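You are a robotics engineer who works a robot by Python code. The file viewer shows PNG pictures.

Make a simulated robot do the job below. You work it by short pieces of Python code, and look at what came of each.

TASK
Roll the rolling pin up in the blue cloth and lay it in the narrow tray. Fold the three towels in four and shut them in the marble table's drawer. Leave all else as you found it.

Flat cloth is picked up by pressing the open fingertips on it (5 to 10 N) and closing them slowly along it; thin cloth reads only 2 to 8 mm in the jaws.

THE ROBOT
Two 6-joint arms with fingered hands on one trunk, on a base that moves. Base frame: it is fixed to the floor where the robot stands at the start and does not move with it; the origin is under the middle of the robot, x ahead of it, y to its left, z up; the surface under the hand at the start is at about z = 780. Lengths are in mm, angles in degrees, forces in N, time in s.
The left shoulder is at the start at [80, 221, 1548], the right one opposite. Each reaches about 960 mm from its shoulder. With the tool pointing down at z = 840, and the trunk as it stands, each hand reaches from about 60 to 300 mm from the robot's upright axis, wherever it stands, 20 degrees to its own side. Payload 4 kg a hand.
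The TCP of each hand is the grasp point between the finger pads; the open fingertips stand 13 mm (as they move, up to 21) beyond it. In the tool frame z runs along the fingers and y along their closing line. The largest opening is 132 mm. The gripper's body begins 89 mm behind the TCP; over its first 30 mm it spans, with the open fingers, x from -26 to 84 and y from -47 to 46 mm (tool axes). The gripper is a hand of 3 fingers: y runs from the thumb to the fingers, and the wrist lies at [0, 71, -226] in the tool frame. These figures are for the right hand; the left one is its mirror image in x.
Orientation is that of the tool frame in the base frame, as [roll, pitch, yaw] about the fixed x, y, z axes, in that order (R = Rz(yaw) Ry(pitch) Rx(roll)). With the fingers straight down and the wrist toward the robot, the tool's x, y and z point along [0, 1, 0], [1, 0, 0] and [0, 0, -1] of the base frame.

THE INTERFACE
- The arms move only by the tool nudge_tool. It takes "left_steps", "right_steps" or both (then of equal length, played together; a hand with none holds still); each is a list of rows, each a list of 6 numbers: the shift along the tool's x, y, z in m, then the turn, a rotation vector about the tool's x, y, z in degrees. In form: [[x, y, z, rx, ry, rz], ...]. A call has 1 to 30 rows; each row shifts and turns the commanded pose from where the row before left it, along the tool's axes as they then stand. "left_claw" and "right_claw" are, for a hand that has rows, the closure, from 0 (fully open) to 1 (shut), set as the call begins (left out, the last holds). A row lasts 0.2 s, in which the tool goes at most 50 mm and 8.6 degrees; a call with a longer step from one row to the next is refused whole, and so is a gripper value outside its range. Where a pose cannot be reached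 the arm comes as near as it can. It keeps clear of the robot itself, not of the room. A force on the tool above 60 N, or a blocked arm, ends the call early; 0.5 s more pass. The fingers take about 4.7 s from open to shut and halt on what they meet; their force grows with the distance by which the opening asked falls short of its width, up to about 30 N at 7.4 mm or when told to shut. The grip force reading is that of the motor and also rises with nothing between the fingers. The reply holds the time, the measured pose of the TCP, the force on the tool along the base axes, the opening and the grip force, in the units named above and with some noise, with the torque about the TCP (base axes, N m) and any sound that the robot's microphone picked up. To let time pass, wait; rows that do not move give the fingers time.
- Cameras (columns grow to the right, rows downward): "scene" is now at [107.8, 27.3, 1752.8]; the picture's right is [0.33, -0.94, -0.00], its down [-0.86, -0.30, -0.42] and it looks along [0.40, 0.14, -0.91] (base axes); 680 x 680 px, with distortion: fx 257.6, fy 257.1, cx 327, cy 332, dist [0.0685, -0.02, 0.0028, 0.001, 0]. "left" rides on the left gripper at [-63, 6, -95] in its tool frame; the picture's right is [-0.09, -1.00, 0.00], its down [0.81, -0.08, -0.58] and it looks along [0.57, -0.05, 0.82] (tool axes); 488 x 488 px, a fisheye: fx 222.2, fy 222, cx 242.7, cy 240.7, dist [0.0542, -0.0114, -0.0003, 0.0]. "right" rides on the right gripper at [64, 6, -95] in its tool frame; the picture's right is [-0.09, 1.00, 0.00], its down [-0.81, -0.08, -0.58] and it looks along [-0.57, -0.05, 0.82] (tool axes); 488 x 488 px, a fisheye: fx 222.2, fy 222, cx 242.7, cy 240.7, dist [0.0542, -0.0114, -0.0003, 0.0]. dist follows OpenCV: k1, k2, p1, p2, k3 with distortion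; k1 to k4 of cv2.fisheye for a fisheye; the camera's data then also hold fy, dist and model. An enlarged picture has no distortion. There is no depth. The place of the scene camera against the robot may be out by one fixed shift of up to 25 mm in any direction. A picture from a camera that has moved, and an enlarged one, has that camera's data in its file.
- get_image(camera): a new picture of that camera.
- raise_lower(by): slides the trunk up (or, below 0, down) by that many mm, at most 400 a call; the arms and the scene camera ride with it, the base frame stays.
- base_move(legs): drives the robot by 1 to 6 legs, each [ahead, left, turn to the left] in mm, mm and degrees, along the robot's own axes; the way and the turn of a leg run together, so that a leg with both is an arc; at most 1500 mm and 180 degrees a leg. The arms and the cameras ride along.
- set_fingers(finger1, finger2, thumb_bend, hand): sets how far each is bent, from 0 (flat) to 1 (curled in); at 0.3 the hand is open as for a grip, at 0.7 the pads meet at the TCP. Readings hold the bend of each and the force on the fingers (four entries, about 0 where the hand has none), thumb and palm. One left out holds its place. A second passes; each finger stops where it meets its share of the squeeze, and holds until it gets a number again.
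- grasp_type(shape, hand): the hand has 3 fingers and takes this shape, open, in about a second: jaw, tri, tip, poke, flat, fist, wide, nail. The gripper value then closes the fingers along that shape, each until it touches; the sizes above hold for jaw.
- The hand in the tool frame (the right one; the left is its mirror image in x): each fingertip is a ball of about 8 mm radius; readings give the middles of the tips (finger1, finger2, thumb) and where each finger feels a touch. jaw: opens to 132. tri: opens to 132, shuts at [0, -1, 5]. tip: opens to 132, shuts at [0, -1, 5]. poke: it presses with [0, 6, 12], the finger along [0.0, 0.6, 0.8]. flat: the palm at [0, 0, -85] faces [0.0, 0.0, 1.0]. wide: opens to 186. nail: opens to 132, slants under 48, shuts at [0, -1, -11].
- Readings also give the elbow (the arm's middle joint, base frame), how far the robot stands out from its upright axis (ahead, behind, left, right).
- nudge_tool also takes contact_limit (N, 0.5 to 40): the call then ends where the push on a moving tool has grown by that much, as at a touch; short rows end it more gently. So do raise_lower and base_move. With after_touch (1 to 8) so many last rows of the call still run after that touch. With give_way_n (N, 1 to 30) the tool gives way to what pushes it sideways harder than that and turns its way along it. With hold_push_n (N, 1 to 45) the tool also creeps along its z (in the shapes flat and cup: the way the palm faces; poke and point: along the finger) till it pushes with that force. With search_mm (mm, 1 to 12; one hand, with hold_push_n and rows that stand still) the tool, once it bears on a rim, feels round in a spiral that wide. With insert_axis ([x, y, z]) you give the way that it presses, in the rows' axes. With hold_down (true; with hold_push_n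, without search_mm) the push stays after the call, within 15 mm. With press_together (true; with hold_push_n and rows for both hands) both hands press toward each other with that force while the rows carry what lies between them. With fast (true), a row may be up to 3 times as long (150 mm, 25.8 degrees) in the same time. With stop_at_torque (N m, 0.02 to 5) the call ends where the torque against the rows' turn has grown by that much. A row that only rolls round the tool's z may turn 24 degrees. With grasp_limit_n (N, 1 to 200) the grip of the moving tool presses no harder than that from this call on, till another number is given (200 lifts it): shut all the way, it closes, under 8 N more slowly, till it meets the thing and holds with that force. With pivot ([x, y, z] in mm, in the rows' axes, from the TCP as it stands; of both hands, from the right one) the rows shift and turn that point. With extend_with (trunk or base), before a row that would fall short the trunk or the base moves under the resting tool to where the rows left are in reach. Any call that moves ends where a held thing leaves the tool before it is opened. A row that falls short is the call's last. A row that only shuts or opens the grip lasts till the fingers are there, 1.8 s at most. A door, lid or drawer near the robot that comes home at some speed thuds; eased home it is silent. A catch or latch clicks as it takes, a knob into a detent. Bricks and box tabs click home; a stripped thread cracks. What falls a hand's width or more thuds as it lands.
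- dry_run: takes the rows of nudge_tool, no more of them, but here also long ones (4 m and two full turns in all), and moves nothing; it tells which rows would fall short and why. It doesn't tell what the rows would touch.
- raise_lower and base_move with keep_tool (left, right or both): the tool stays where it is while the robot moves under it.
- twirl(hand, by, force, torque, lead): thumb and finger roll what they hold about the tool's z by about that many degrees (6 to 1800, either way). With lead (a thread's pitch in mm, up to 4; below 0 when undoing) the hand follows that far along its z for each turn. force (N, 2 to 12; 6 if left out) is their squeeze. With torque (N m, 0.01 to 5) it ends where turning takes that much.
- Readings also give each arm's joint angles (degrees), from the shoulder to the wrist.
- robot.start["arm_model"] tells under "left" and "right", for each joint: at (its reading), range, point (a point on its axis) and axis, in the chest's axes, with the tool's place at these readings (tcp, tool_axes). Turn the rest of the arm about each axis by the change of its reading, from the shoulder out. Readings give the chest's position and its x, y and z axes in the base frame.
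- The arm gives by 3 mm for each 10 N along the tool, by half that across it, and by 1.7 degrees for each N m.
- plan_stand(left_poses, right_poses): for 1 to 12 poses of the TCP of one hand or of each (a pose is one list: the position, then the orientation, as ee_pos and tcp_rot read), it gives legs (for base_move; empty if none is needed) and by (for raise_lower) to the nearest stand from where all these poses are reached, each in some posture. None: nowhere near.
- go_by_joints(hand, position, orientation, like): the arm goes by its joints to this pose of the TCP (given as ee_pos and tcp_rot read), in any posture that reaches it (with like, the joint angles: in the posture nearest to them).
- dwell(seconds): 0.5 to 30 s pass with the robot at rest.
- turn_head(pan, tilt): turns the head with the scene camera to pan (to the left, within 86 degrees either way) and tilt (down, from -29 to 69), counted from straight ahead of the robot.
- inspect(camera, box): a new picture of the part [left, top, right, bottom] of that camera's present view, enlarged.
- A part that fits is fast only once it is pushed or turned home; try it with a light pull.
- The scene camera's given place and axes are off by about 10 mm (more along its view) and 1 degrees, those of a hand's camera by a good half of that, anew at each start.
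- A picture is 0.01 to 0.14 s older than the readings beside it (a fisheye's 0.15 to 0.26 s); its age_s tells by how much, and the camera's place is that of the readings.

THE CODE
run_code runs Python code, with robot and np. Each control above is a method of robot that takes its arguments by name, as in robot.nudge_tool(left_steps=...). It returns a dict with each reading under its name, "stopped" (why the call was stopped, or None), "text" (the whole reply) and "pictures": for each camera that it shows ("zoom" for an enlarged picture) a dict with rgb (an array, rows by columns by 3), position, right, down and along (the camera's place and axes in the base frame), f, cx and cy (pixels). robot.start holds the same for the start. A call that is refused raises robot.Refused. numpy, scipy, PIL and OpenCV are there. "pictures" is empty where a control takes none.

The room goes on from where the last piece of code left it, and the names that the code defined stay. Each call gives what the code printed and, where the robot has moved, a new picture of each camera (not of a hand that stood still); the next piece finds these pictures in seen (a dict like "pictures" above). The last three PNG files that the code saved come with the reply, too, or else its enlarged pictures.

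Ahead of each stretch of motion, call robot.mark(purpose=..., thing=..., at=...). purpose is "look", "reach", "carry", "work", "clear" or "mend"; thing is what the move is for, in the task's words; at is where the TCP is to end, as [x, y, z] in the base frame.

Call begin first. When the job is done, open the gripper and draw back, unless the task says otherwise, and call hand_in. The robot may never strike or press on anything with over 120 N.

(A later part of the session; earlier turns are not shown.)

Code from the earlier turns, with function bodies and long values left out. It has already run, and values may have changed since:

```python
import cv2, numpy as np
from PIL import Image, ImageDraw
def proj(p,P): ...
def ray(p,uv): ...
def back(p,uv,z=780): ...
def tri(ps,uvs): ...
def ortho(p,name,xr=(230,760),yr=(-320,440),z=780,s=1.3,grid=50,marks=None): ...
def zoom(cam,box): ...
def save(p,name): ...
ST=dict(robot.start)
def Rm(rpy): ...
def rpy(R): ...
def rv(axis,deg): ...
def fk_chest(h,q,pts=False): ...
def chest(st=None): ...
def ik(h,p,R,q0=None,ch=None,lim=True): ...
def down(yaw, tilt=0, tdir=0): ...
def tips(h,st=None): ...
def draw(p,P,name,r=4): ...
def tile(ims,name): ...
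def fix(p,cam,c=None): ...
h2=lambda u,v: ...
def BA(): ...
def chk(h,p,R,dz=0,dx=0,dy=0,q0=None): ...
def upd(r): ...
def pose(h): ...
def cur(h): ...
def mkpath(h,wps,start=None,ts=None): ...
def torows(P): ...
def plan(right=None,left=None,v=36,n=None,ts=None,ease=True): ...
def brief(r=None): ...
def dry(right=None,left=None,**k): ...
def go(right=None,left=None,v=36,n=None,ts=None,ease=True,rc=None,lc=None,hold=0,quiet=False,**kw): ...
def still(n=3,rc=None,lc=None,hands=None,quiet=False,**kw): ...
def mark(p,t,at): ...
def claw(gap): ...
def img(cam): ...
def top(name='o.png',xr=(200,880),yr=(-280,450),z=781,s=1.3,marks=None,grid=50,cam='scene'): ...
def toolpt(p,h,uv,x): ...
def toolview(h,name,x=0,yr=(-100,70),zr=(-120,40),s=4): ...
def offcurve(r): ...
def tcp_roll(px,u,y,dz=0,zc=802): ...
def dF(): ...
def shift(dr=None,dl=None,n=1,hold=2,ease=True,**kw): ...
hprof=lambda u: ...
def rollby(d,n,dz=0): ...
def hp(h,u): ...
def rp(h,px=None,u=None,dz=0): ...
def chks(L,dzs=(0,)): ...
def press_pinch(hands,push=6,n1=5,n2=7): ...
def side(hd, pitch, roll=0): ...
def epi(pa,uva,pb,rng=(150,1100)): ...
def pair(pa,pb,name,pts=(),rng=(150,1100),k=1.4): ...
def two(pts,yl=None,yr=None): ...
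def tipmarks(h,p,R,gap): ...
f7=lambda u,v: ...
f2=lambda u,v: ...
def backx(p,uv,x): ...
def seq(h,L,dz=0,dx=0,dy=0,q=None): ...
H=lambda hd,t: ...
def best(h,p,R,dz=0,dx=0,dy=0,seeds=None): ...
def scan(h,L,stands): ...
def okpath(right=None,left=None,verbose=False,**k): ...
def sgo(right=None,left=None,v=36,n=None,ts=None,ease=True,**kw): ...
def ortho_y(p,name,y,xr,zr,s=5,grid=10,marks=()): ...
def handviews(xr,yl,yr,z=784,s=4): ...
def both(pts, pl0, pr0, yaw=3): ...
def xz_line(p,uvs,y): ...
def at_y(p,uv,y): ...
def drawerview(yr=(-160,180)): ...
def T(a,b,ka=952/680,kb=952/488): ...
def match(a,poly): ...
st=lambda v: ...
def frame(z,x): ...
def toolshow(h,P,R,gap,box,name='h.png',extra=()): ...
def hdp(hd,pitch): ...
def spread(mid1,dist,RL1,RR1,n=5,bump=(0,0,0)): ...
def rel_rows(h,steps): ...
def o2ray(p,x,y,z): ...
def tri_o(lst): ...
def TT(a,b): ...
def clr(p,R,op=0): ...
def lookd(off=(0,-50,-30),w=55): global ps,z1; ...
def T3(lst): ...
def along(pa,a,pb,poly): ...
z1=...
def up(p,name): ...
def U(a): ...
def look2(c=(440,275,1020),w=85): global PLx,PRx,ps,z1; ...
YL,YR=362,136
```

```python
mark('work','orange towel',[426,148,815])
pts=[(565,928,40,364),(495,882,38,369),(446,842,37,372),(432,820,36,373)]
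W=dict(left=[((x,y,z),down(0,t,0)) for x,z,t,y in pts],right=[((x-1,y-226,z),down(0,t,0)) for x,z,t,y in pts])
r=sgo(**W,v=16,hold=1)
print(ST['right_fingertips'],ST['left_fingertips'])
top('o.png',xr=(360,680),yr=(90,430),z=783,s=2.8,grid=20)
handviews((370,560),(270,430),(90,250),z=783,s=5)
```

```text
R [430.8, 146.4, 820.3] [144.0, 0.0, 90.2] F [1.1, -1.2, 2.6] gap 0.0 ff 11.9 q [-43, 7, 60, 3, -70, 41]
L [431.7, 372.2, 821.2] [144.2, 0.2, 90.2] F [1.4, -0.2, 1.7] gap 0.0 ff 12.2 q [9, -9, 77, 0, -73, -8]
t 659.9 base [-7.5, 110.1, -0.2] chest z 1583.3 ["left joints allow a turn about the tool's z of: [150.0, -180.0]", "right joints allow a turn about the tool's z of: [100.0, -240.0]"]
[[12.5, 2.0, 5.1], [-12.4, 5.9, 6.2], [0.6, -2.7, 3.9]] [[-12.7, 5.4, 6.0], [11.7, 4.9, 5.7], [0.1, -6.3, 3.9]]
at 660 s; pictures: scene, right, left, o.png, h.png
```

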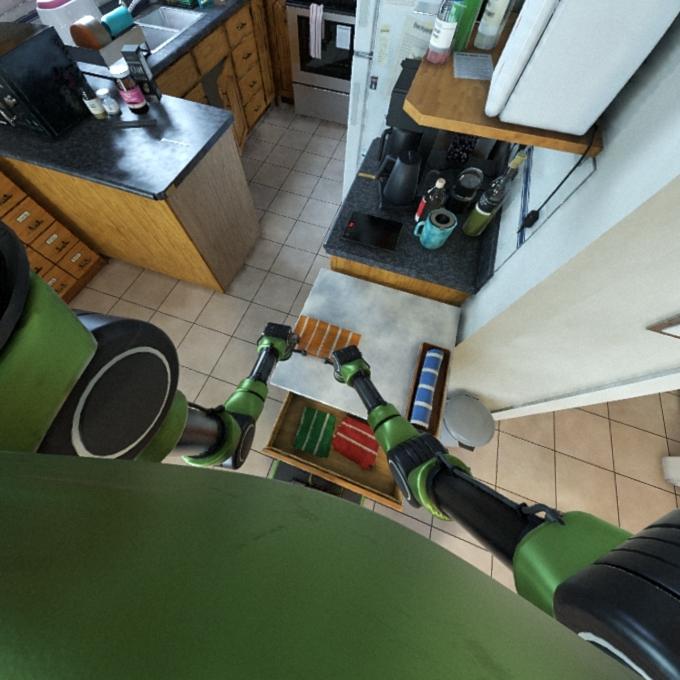

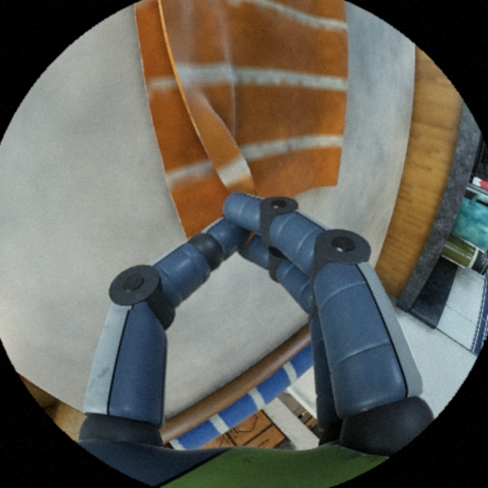

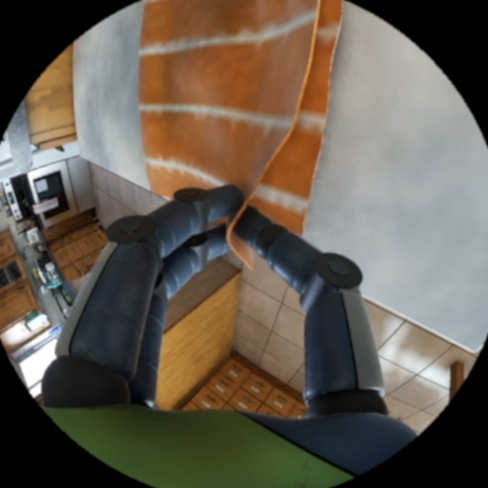

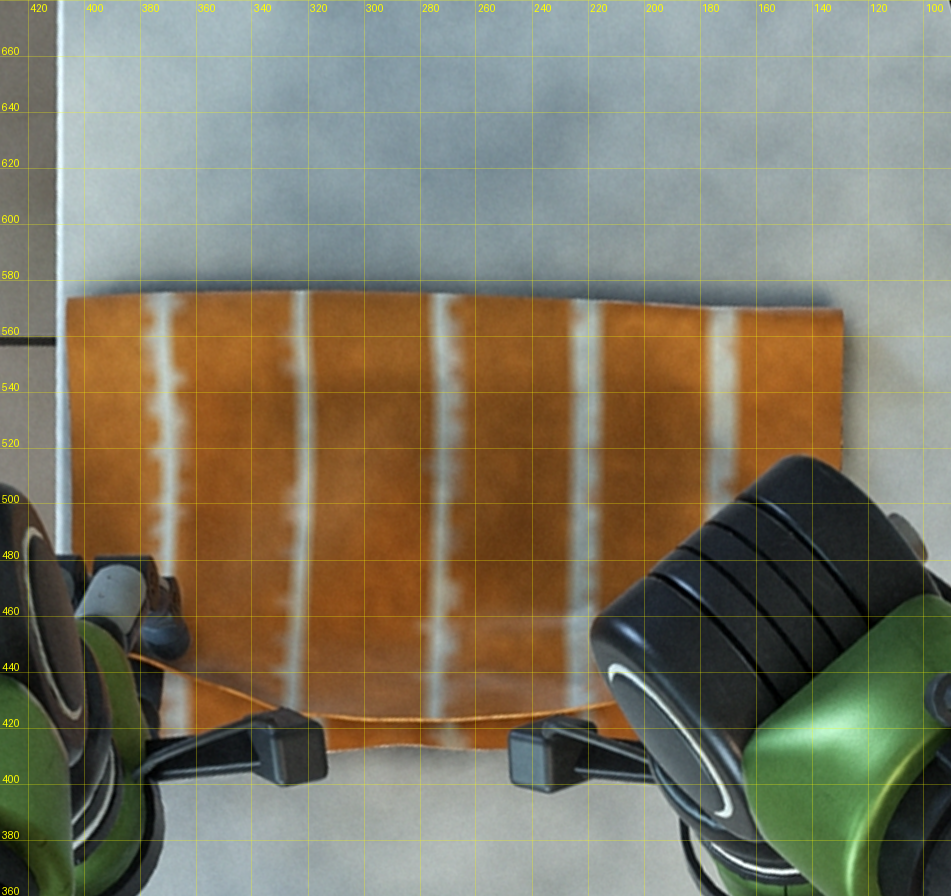

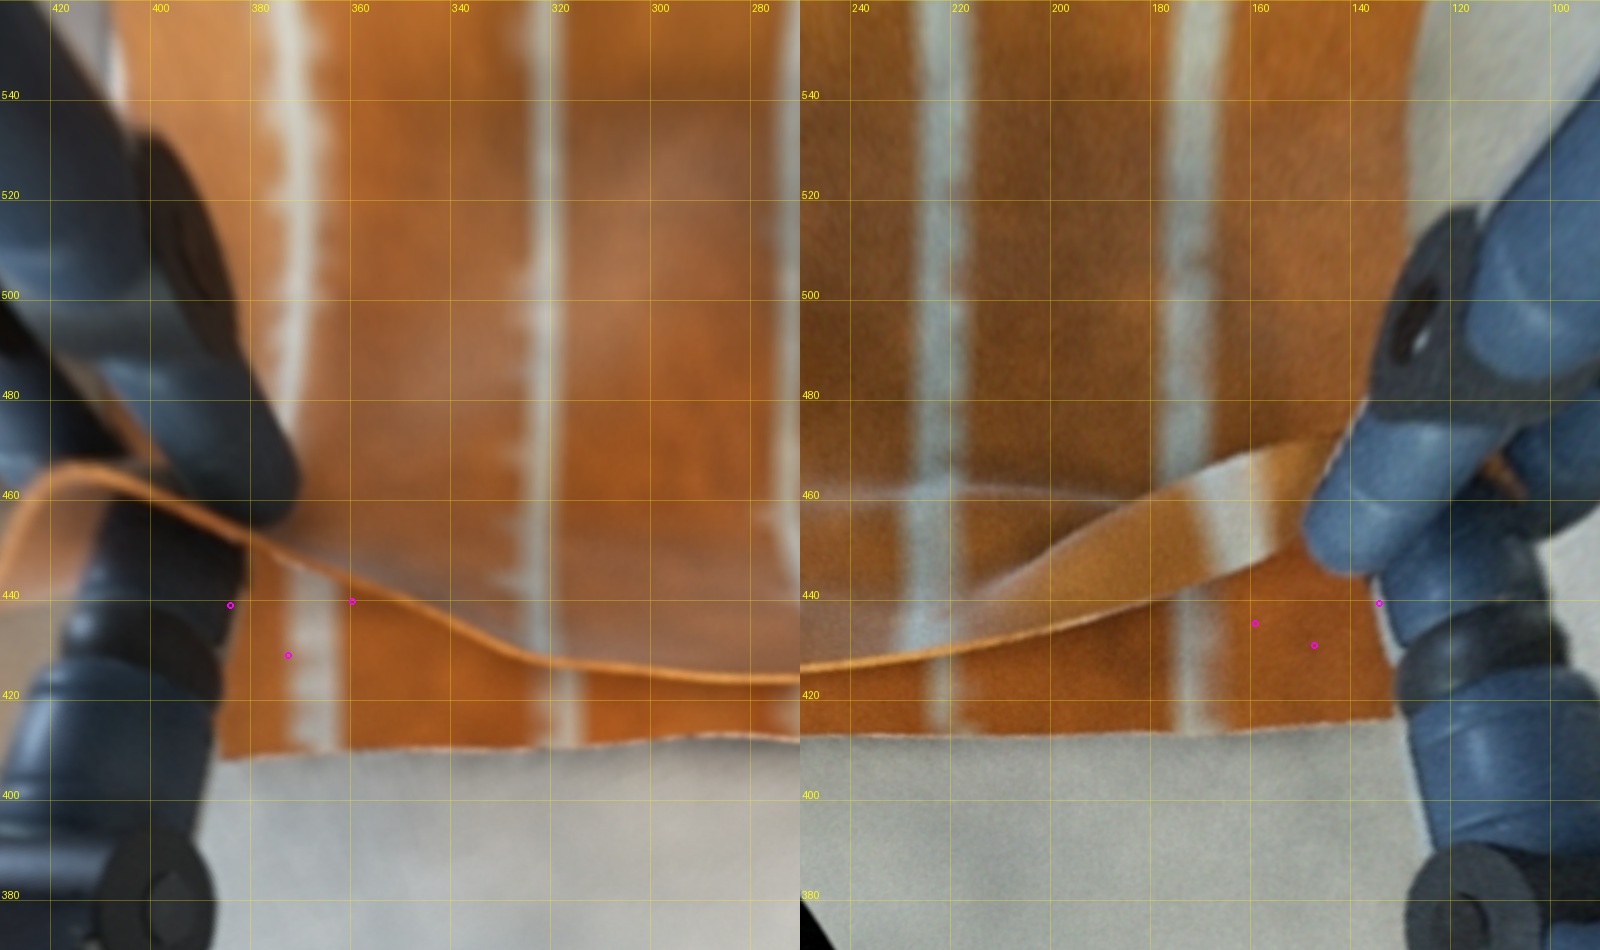

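```python
r=sgo(left=[((429,373,804),down(0,36,0))],right=[((427,147,803),down(0,36,0))],n=4)
mark('clear','orange towel',[410,147,830])
stp=[[0,0,0],[0,0,.5],[-1,0,1.5],[-2,0,2],[-3,0,2],[-4,0,3],[-4,0,5],[-4,0,8],[-2,0,8]]
r=upd(robot.nudge_tool(left_steps=rel_rows('left',stp),right_steps=rel_rows('right',stp),left_claw=claw(30),right_claw=claw(30)));brief(r)
handviews((370,560),(270,430),(90,250),z=783,s=5)
```

```text
R [427.0, 146.7, 802.3] [144.1, 0.0, 90.2] F [0.7, -1.5, 2.4] gap 0.0 ff 12.1 q [-43, 9, 54, 3, -66, 42]
L [428.8, 373.2, 803.6] [144.2, 0.2, 90.3] F [1.0, 0.1, 1.9] gap 0.0 ff 11.9 q [9, -8, 73, 0, -69, -9]
t 661.3 base [-7.5, 110.1, -0.2] chest z 1583.3 ["left joints allow a turn about the tool's z of: [160.0, -180.0]", "right joints allow a turn about the tool's z of: [90.0, -100.0]"]
R [406.6, 146.4, 832.4] [144.1, 0.0, 90.2] F [0.5, -1.5, 1.9] gap 31.8 ff 0.0 q [-45, 3, 67, 3, -73, 44]
L [408.7, 373.2, 833.7] [144.3, 0.2, 90.2] F [1.4, 0.6, 1.5] gap 29.0 ff 0.0 q [10, -13, 83, -1, -75, -9]
t 664.2 base [-7.5, 110.1, -0.2] chest z 1583.3 ["left joints allow a turn about the tool's z of: [150.0, -180.0]", "right joints allow a turn about the tool's z of: [100.0, -250.0]"]
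at 664 s; pictures: scene, right, left, h.png
```

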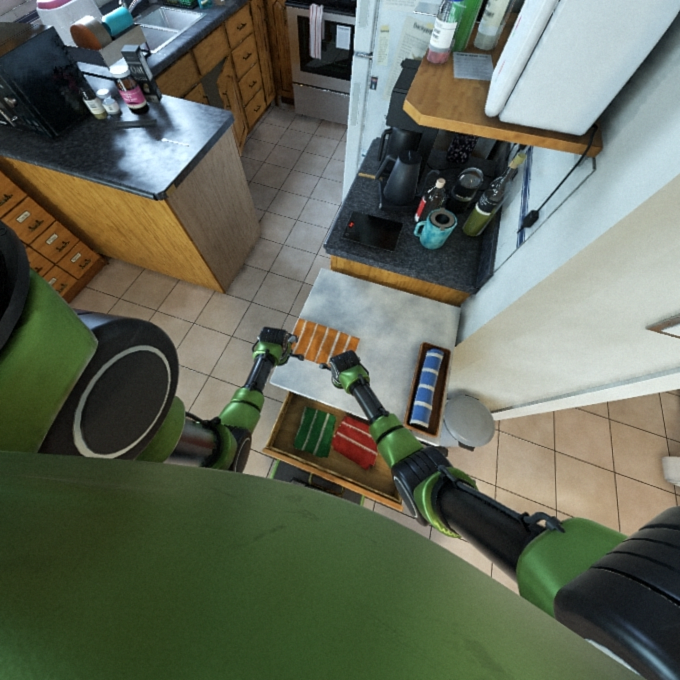

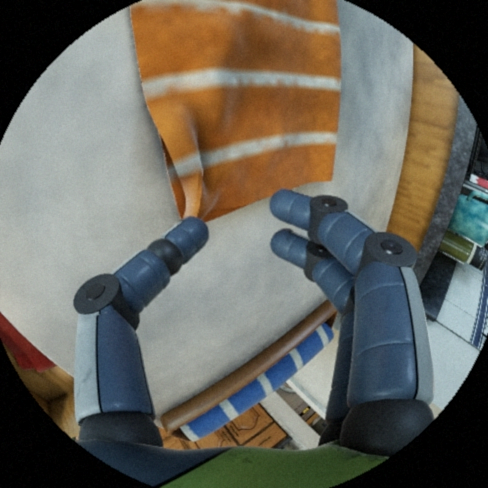

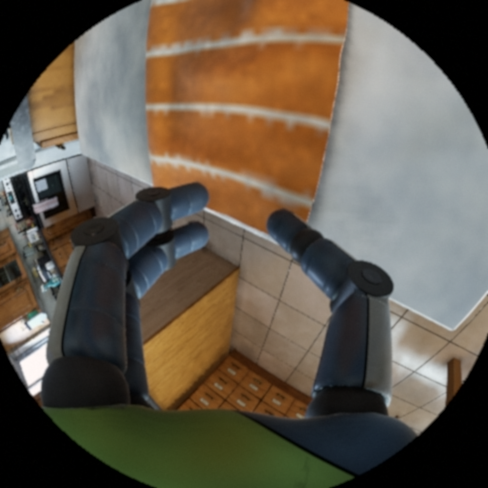

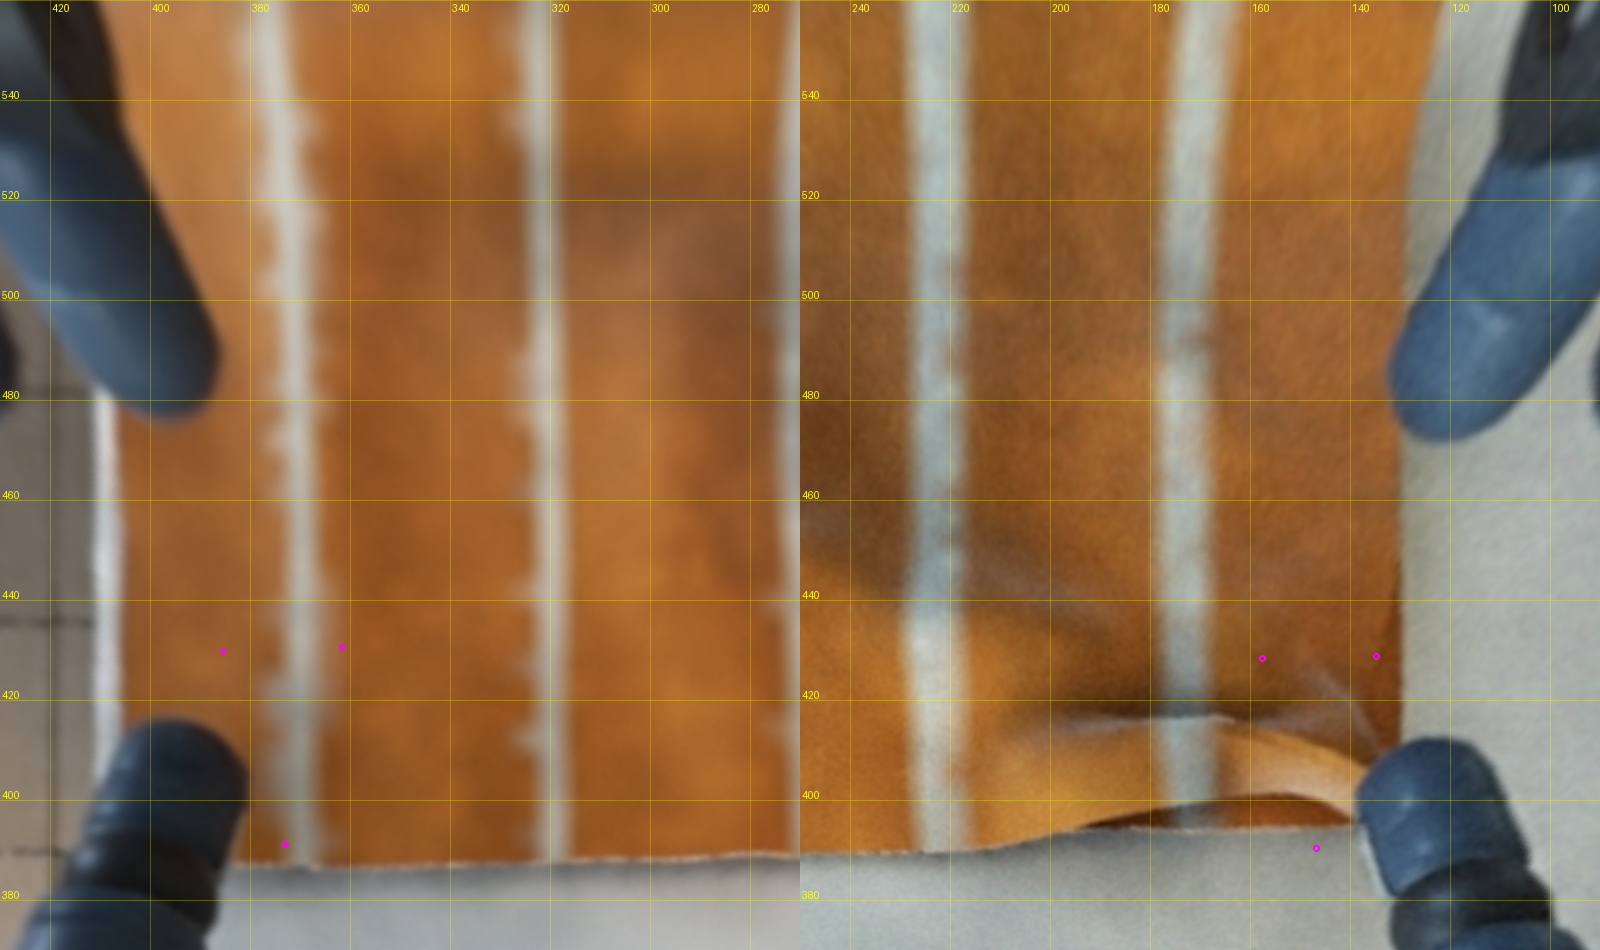

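```python
zz=fix(zoom('right',[130,140,270,280]),'right');up(zz,'z.png')
top('o.png',xr=(340,640),yr=(90,430),z=783,s=2.8,grid=20)
print(tips('right'))
```

```text
[[428.3 157.5 842.3]
 [428.7 134.7 841.1]
 [390.3 146.7 815. ]]
at 664 s; pictures: z.png, o.png
```

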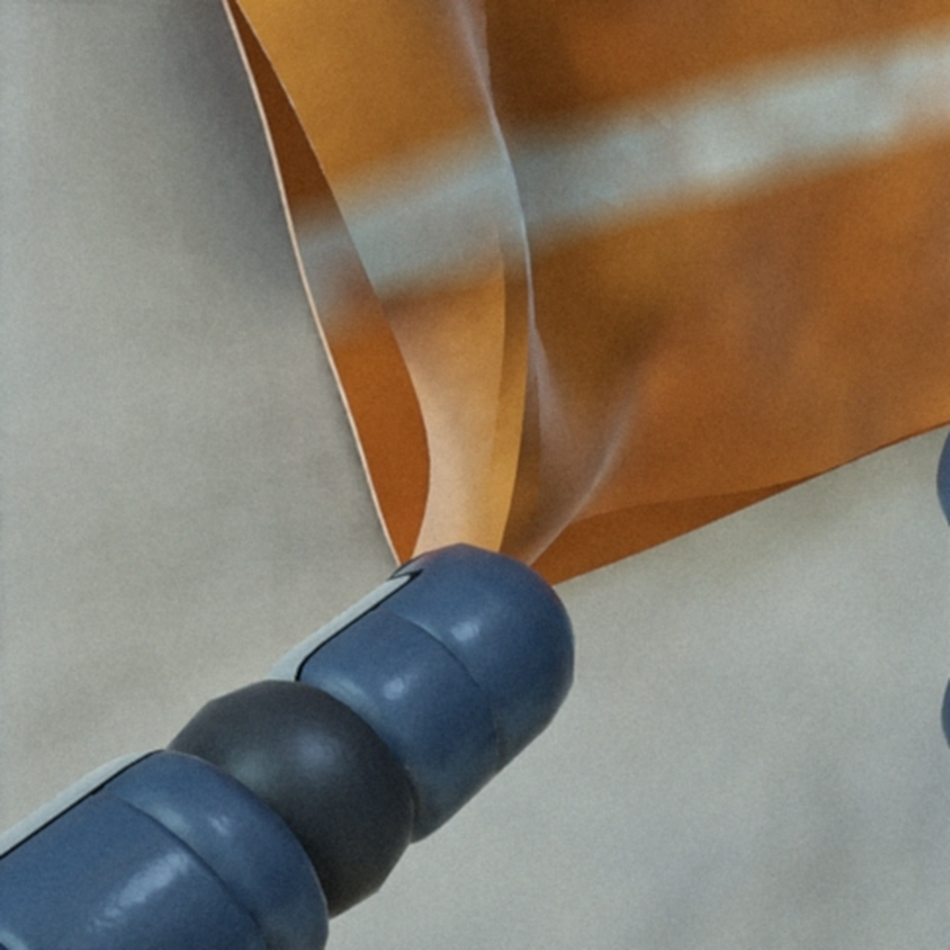

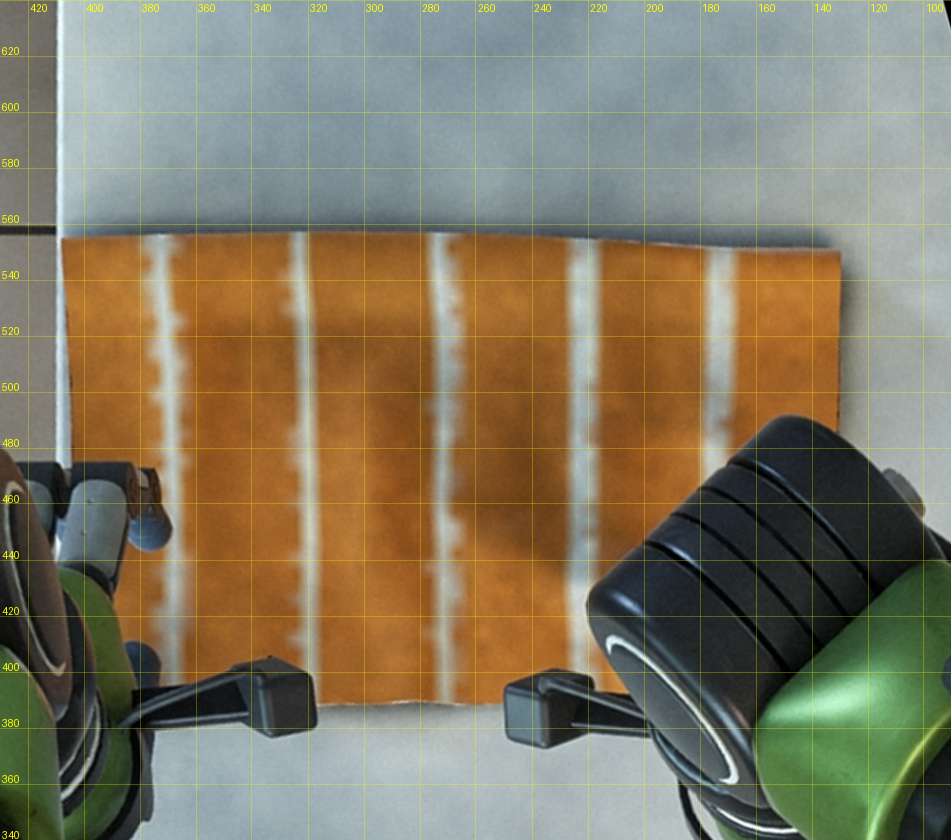

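```python
L={'pre':((470,352,825),H(-80,8)),'d0':((472,352,795),H(-80,0)),'d1':((472,390,795),H(-80,0)),'out':((472,485,800),H(-88,74)),'grip':((472,428,780),H(-88,74)),'up':((472,300,900),H(-88,40)),'end':((472,175,812),H(-87,9))}
scan('left',L,[(0,0,0),(-100,0,0),(-175,0,0),(-195,0,0)])
scan('right',{'park':((440,-50,930),down(10,50,10))},[(0,0,0),(-195,0,0)])
```

```text
stand dz,dx,dy (0, 0, 0)
   pre    [ -2.  10.  58. -32. -78. -68.] 0
   d0     [ -6.  17.  40. -40. -75. -57.] 0
   d1     [ -1.  17.  41. -41. -72. -61.] 0
   out    [  41.   33.   12.   25.  -60. -142.] 95
   grip   [  36.   30.   12.   28.  -56. -140.] 91
   up     [  9.   5.  75.  -0. -80. -97.] 0
   end    [-25.  20.  41. -28. -78. -52.] 0
stand dz,dx,dy (-100, 0, 0)
   pre    [ -2.   4.  83. -31. -94. -78.] 0
   d0     [ -6.   7.  73. -38. -93. -71.] 0
   d1     [ -1.   7.  73. -39. -90. -75.] 0
   out    [  42.   38.   12.   26.  -71. -141.] 36
   grip   [  37.   35.   12.   28.  -67. -140.] 28
   up     [  9.   3.  94.  -0. -97. -97.] 0
   end    [-25.  11.  72. -27. -98. -62.] 0
stand dz,dx,dy (-175, 0, 0)
   pre    [  -2.    4.   96.  -32. -105.  -85.] 0
   d0     [  -6.    5.   88.  -39. -103.  -80.] 0
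   d1     [  -1.    5.   88.  -40. -100.  -84.] 0
   out    [  42.   35.   28.   25.  -86. -137.] 0
   grip   [  37.   26.   39.   27.  -87. -132.] 0
   up     [   9.    5.  105.   -0. -110.  -97.] 0
   end    [ -25.   10.   87.  -29. -110.  -69.] 0
stand dz,dx,dy (-195, 0, 0)
   pre    [  -2.    4.   99.  -33. -107.  -87.] 0
   d0     [  -6.    5.   91.  -40. -106.  -82.] 0
   d1     [  -1.    5.   92.  -40. -102.  -86.] 0
   out    [  42.   30.   39.   25.  -93. -134.] 0
   grip   [  37.   23.   47.   27.  -92. -129.] 0
   up     [   9.    5.  108.   -0. -113.  -97.] 0
   end    [ -25.   10.   90.  -29. -113.  -70.] 0
stand dz,dx,dy (0, 0, 0)
   park   [-10. -19. 100.   0. -72.  -0.] 0
stand dz,dx,dy (-195, 0, 0)
   park   [ -10.  -18.  133.    0. -105.   -0.] 0
at 664 s; pictures: none, as the robot has not moved
```

```python
mark('reach','orange towel',[472,352,805])
r=sgo(left=[((425,370,848),down(-20,28,-10)),((462,356,838),H(-70,10)),((472,352,806),H(-85,0))],right=[((400,140,875),down(0,40,0)),((415,50,1000),down(5,48,5)),((450,-50,1108),down(10,54,10))],lc=claw(24),ts=[.33,.72,1.])
top('o.png',xr=(340,640),yr=(90,430),z=783,s=2.8,grid=20)
print(tips('left'))
```

```text
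R [449.3, -50.4, 1108.6] [126.2, -0.1, 99.9] F [1.0, -1.6, 2.8] gap 30.8 ff 0.0 q [-9, -20, 130, 0, -96, -1]
L [472.1, 351.4, 806.1] [-179.9, 0.1, 5.0] F [0.5, 0.6, 1.4] gap 23.4 ff 0.1 q [-7, 13, 49, -41, -76, -63]
t 669.1 base [-7.5, 110.1, -0.2] chest z 1583.3 ["left joints allow a turn about the tool's z of: [80.0, -70.0]", "right joints allow a turn about the tool's z of: [170.0, -170.0]"]
[[461.6 330.6 800.5]
 [485.7 332.6 800.9]
 [470.3 372.6 802.2]]
at 669 s; pictures: scene, right, left, o.png
```

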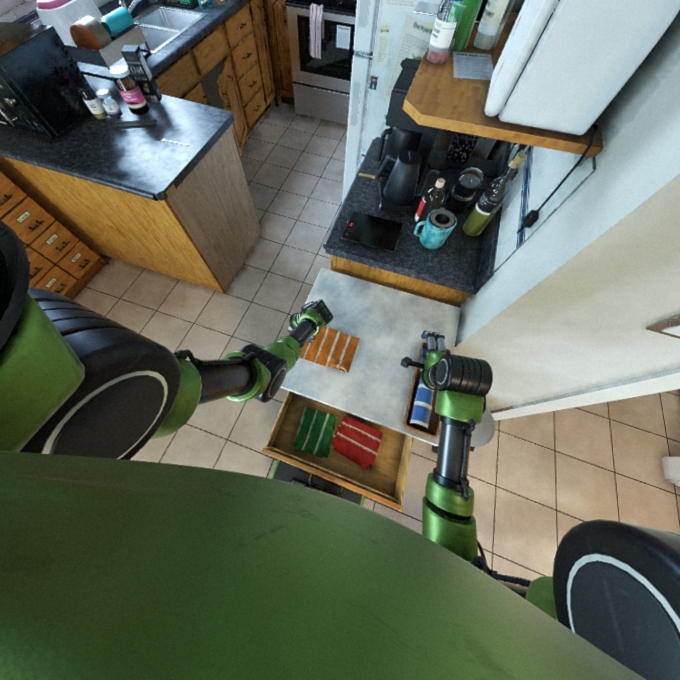

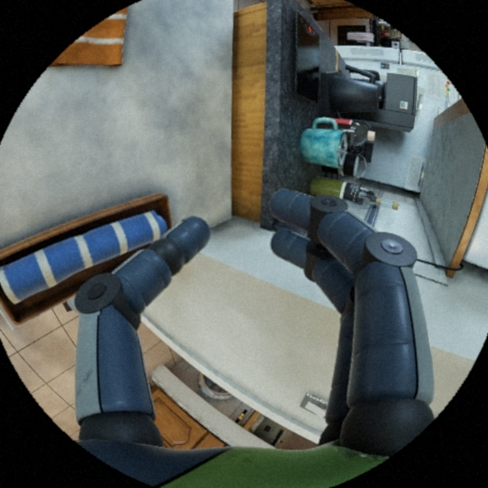

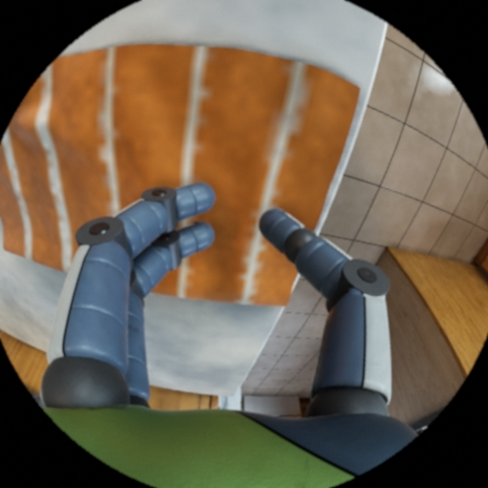

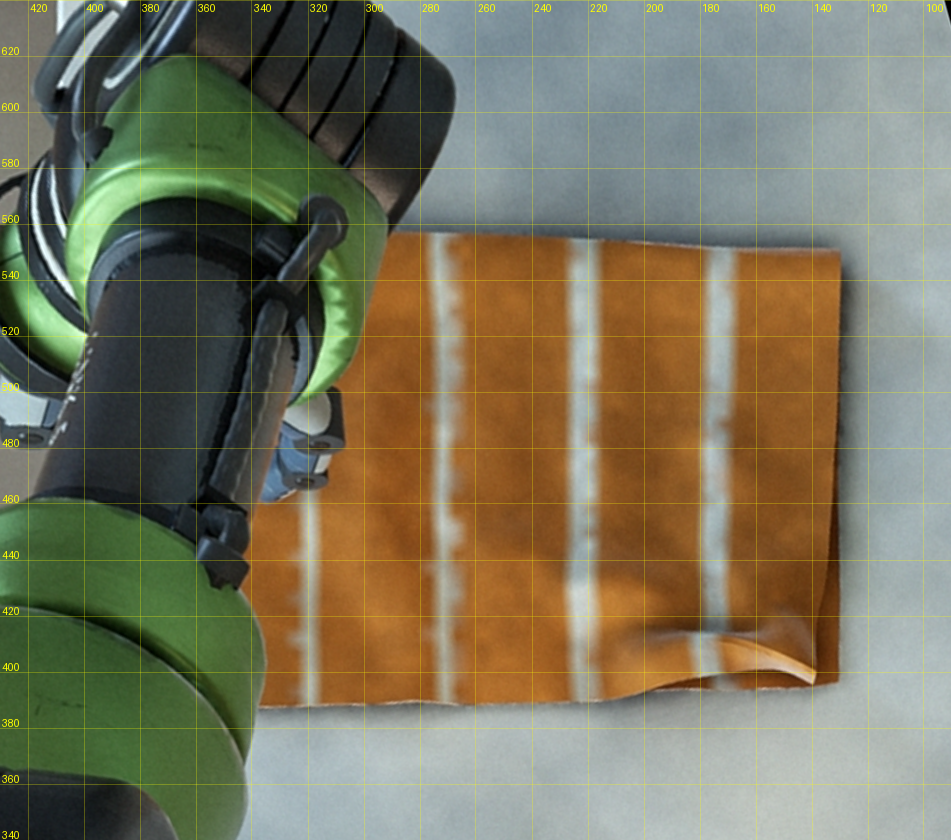

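```python
mark('work','orange towel',[472,383,794])
r=shift(dl=(0,-5,-15),n=5,hold=0,ease=False,contact_limit=3);print(tips('left'),ST['left_wrist_force'])
R=pose('left')[1];w=np.array([0,.3,.7,1,1,1,.7,.3]);w=w/w.sum()
rows=[list(map(float,np.r_[R.T@np.array([0,36*k,0])/1000,0,0,0])) for k in w]
r=upd(robot.nudge_tool(left_steps=rows,hold_push_n=3.5));brief(r);print(tips('left'))
p=fix(img('left'),'left')
ortho(p,'h.png',xr=(370,580),yr=(270,470),z=783,s=4.5,grid=20,marks=[tuple(t[:2]) for t in tips('left')])
top('o.png',xr=(340,640),yr=(120,460),z=783,s=2.8,grid=20)
```

```text
STOPPED stopped in row 5 (left hand): the force on the tool changed by as much as was asked; the commanded pose now lies on the row's line, as far along as the tool got
[[461.6 326.9 790.5]
 [485.7 328.9 790.9]
 [470.3 368.9 792.2]] [0.0, 0.0, 2.6]
R [449.1, -50.8, 1108.4] [126.2, 0.0, 99.8] F [0.8, -1.6, 3.0] gap 30.8 ff 0.2 q [-9, -20, 130, 0, -96, 0]
L [471.7, 383.7, 796.2] [-180.0, 0.0, 5.0] F [0.7, -1.1, 4.8] gap 23.4 ff 0.1 q [-2, 14, 45, -42, -71, -64]
t 673.0 base [-7.5, 110.1, -0.2] chest z 1583.3 ["left joints allow a turn about the tool's z of: [70.0, -40.0]"]
[[461.2 362.9 790.6]
 [485.8 365.2 789.8]
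 [469.9 404.9 792.3]]
at 674 s; pictures: scene, left, h.png, o.png
```

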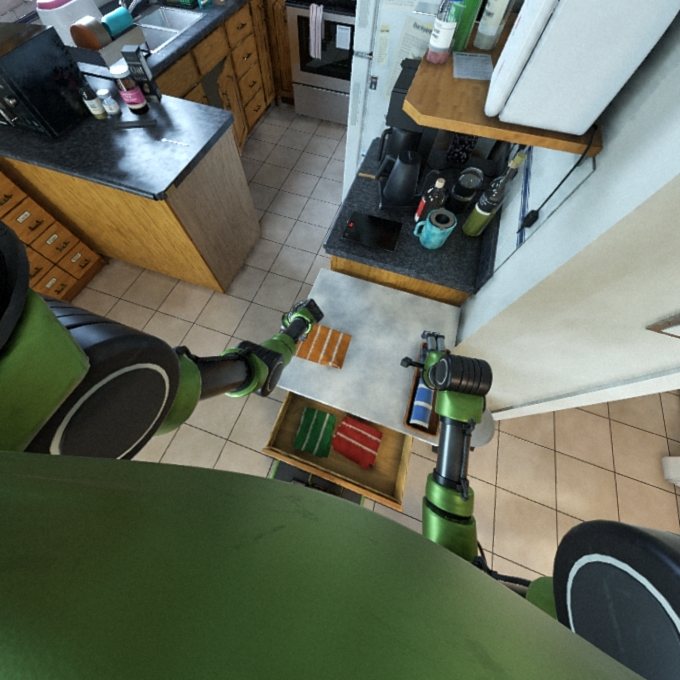

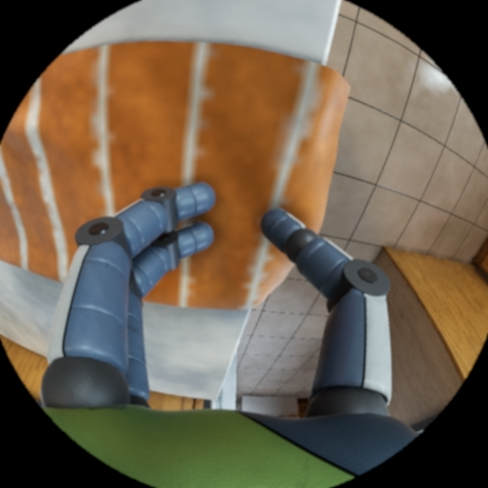

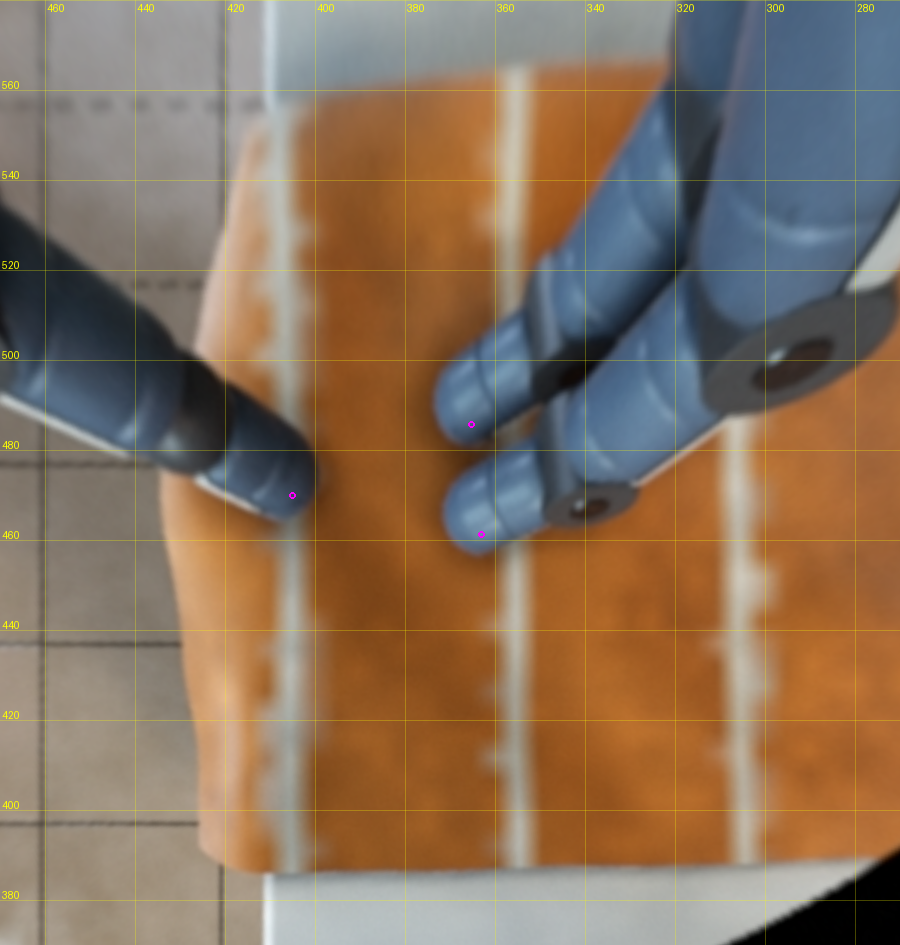

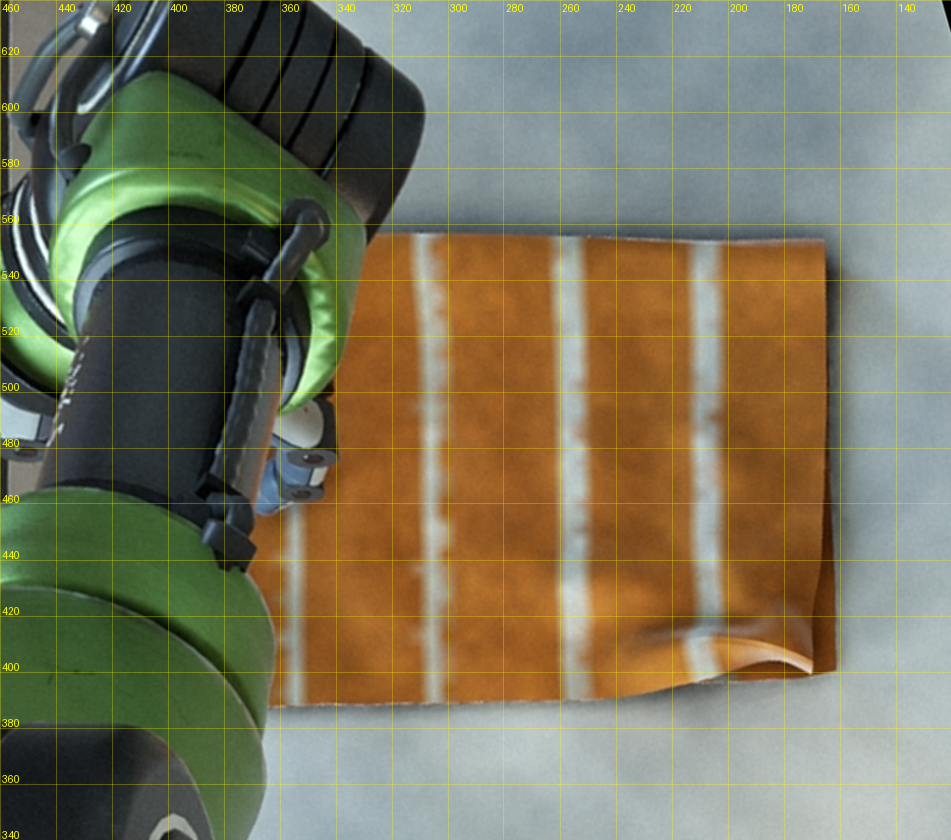

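```python
mark('reach','orange towel',[472,488,785])
W=[((472,386,825),H(-85,6)),((472,425,900),H(-87,38)),((472,488,966),H(-88,74))]
r=sgo(left=W,lc=claw(50))
if r:
    r=upd(robot.raise_lower(by=-182));brief(r);print(tips('left'))
    ps=fix(img('scene'),'scene')
    top('o.png',xr=(340,640),yr=(280,540),z=780,s=3,grid=20,marks=[tuple(t[:2]) for t in tips('left')])
    zl=fix(zoom('left',[130,40,370,280]),'left');up(zl,'h.png')
```

```text
R [449.2, -49.5, 1108.6] [126.2, 0.1, 99.8] F [0.6, -1.8, 3.1] gap 30.8 ff 0.1 q [-9, -20, 130, 0, -96, 0]
L [471.6, 488.4, 965.2] [106.1, -0.1, 1.9] F [0.5, -0.5, 1.6] gap 49.7 ff 0.1 q [42, 37, 22, 25, -83, -139]
t 677.3 base [-7.5, 110.2, -0.2] chest z 1583.3 ["left joints allow a turn about the tool's z of: [30.0, 0.0]"]
R [448.8, -49.6, 927.1] [126.2, 0.1, 99.8] F [0.6, -1.9, 3.0] gap 30.8 ff 0.1 q [-9, -20, 130, 0, -96, 0]
L [472.0, 488.1, 783.0] [106.2, 0.0, 1.8] F [0.6, 0.0, 1.3] gap 49.7 ff 0.1 q [42, 37, 22, 25, -83, -139]
t 680.1 base [-7.5, 110.1, -0.2] chest z 1401.4 []
[[459.9 472.9 813.2]
 [484.7 473.3 813.3]
 [471.7 494.  747.4]]
at 680 s; pictures: scene, right, left, o.png, h.png
```

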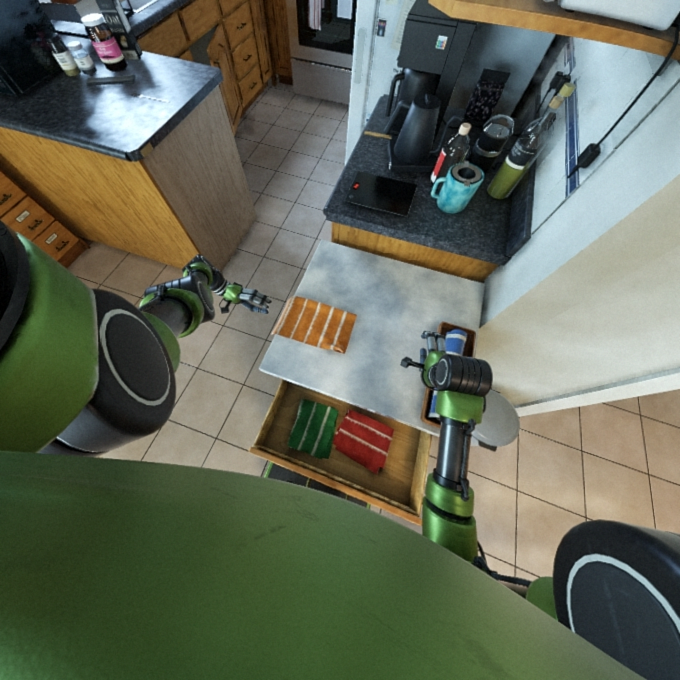

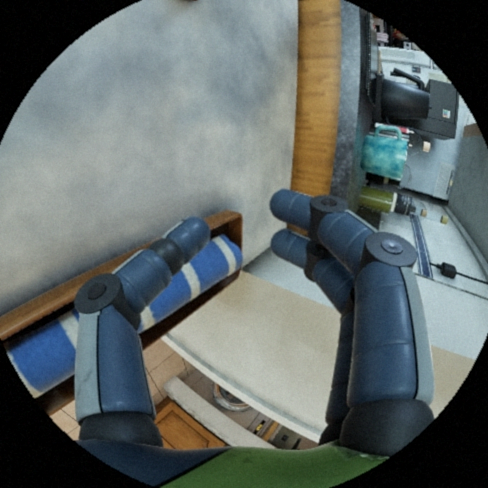

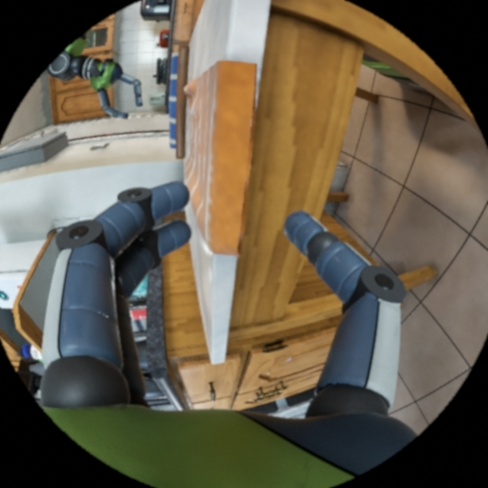

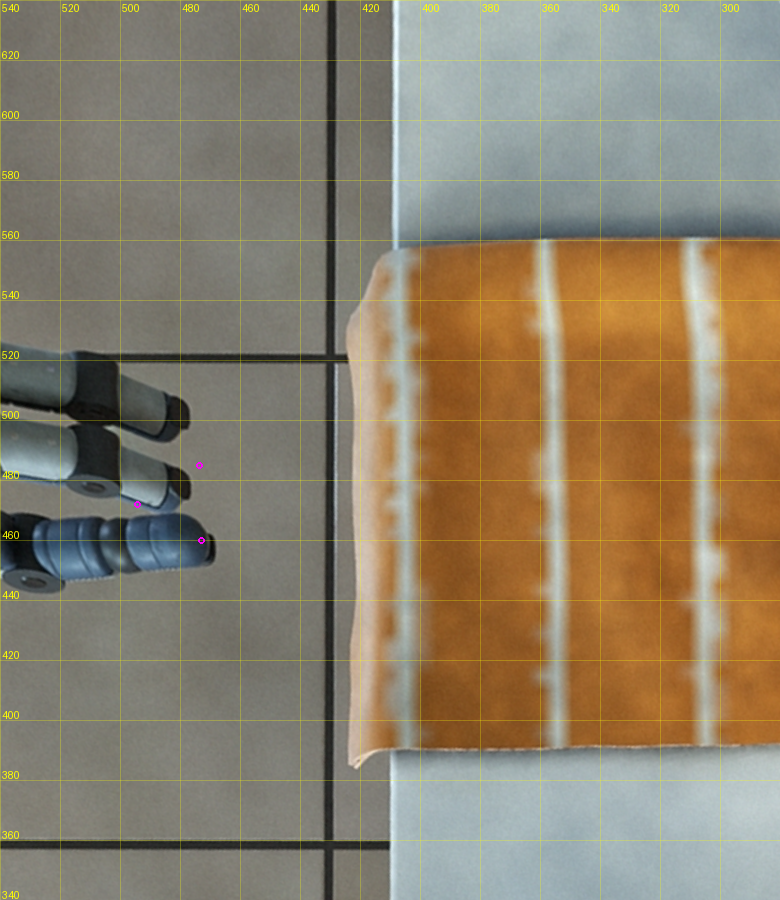

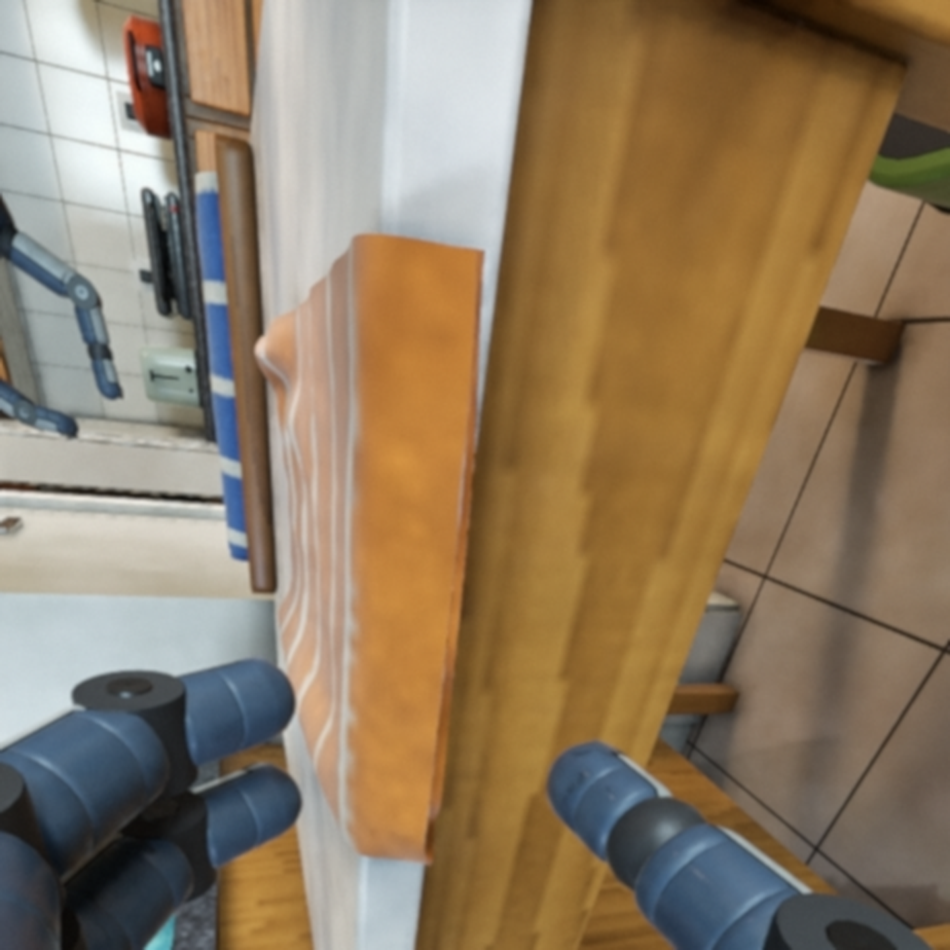

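```python
I=Image.fromarray(zl['rgb']).resize((976,976),Image.LANCZOS);D=ImageDraw.Draw(I);k=976/zl['rgb'].shape[1]
c=np.array(ps['position'])
for (x,y),col in [((385,423),(255,0,255)),((460,421.5),(0,255,255)),((530,424),(255,255,0))]:
    for z in range(750,781,10):
        X=c+(np.array([x,y,780])-c)*(z-c[2])/(780-c[2]);u=proj(zl,[X])[0]*k
        D.ellipse([u[0]-3,u[1]-3,u[0]+3,u[1]+3],outline=col,width=2);D.text((u[0]+4,u[1]+4),'%d'%z,fill=col)
        print(X.round(),end=' ')
    print()
for x in (340,360,580,640):
    for z in (755,780):
        u=proj(zl,[(x,410,z)])[0]*k;D.ellipse([u[0]-3,u[1]-3,u[0]+3,u[1]+3],outline=(255,0,0),width=2)
I.save('h.png')
```

```text
[395. 434. 750.] [392. 430. 760.] [388. 427. 770.] [385. 423. 780.] 
[473. 432. 750.] [469. 429. 760.] [464. 425. 770.] [460. 422. 780.] 
[545. 435. 750.] [540. 431. 760.] [535. 428. 770.] [530. 424. 780.]
at 680 s; pictures: h.png
```

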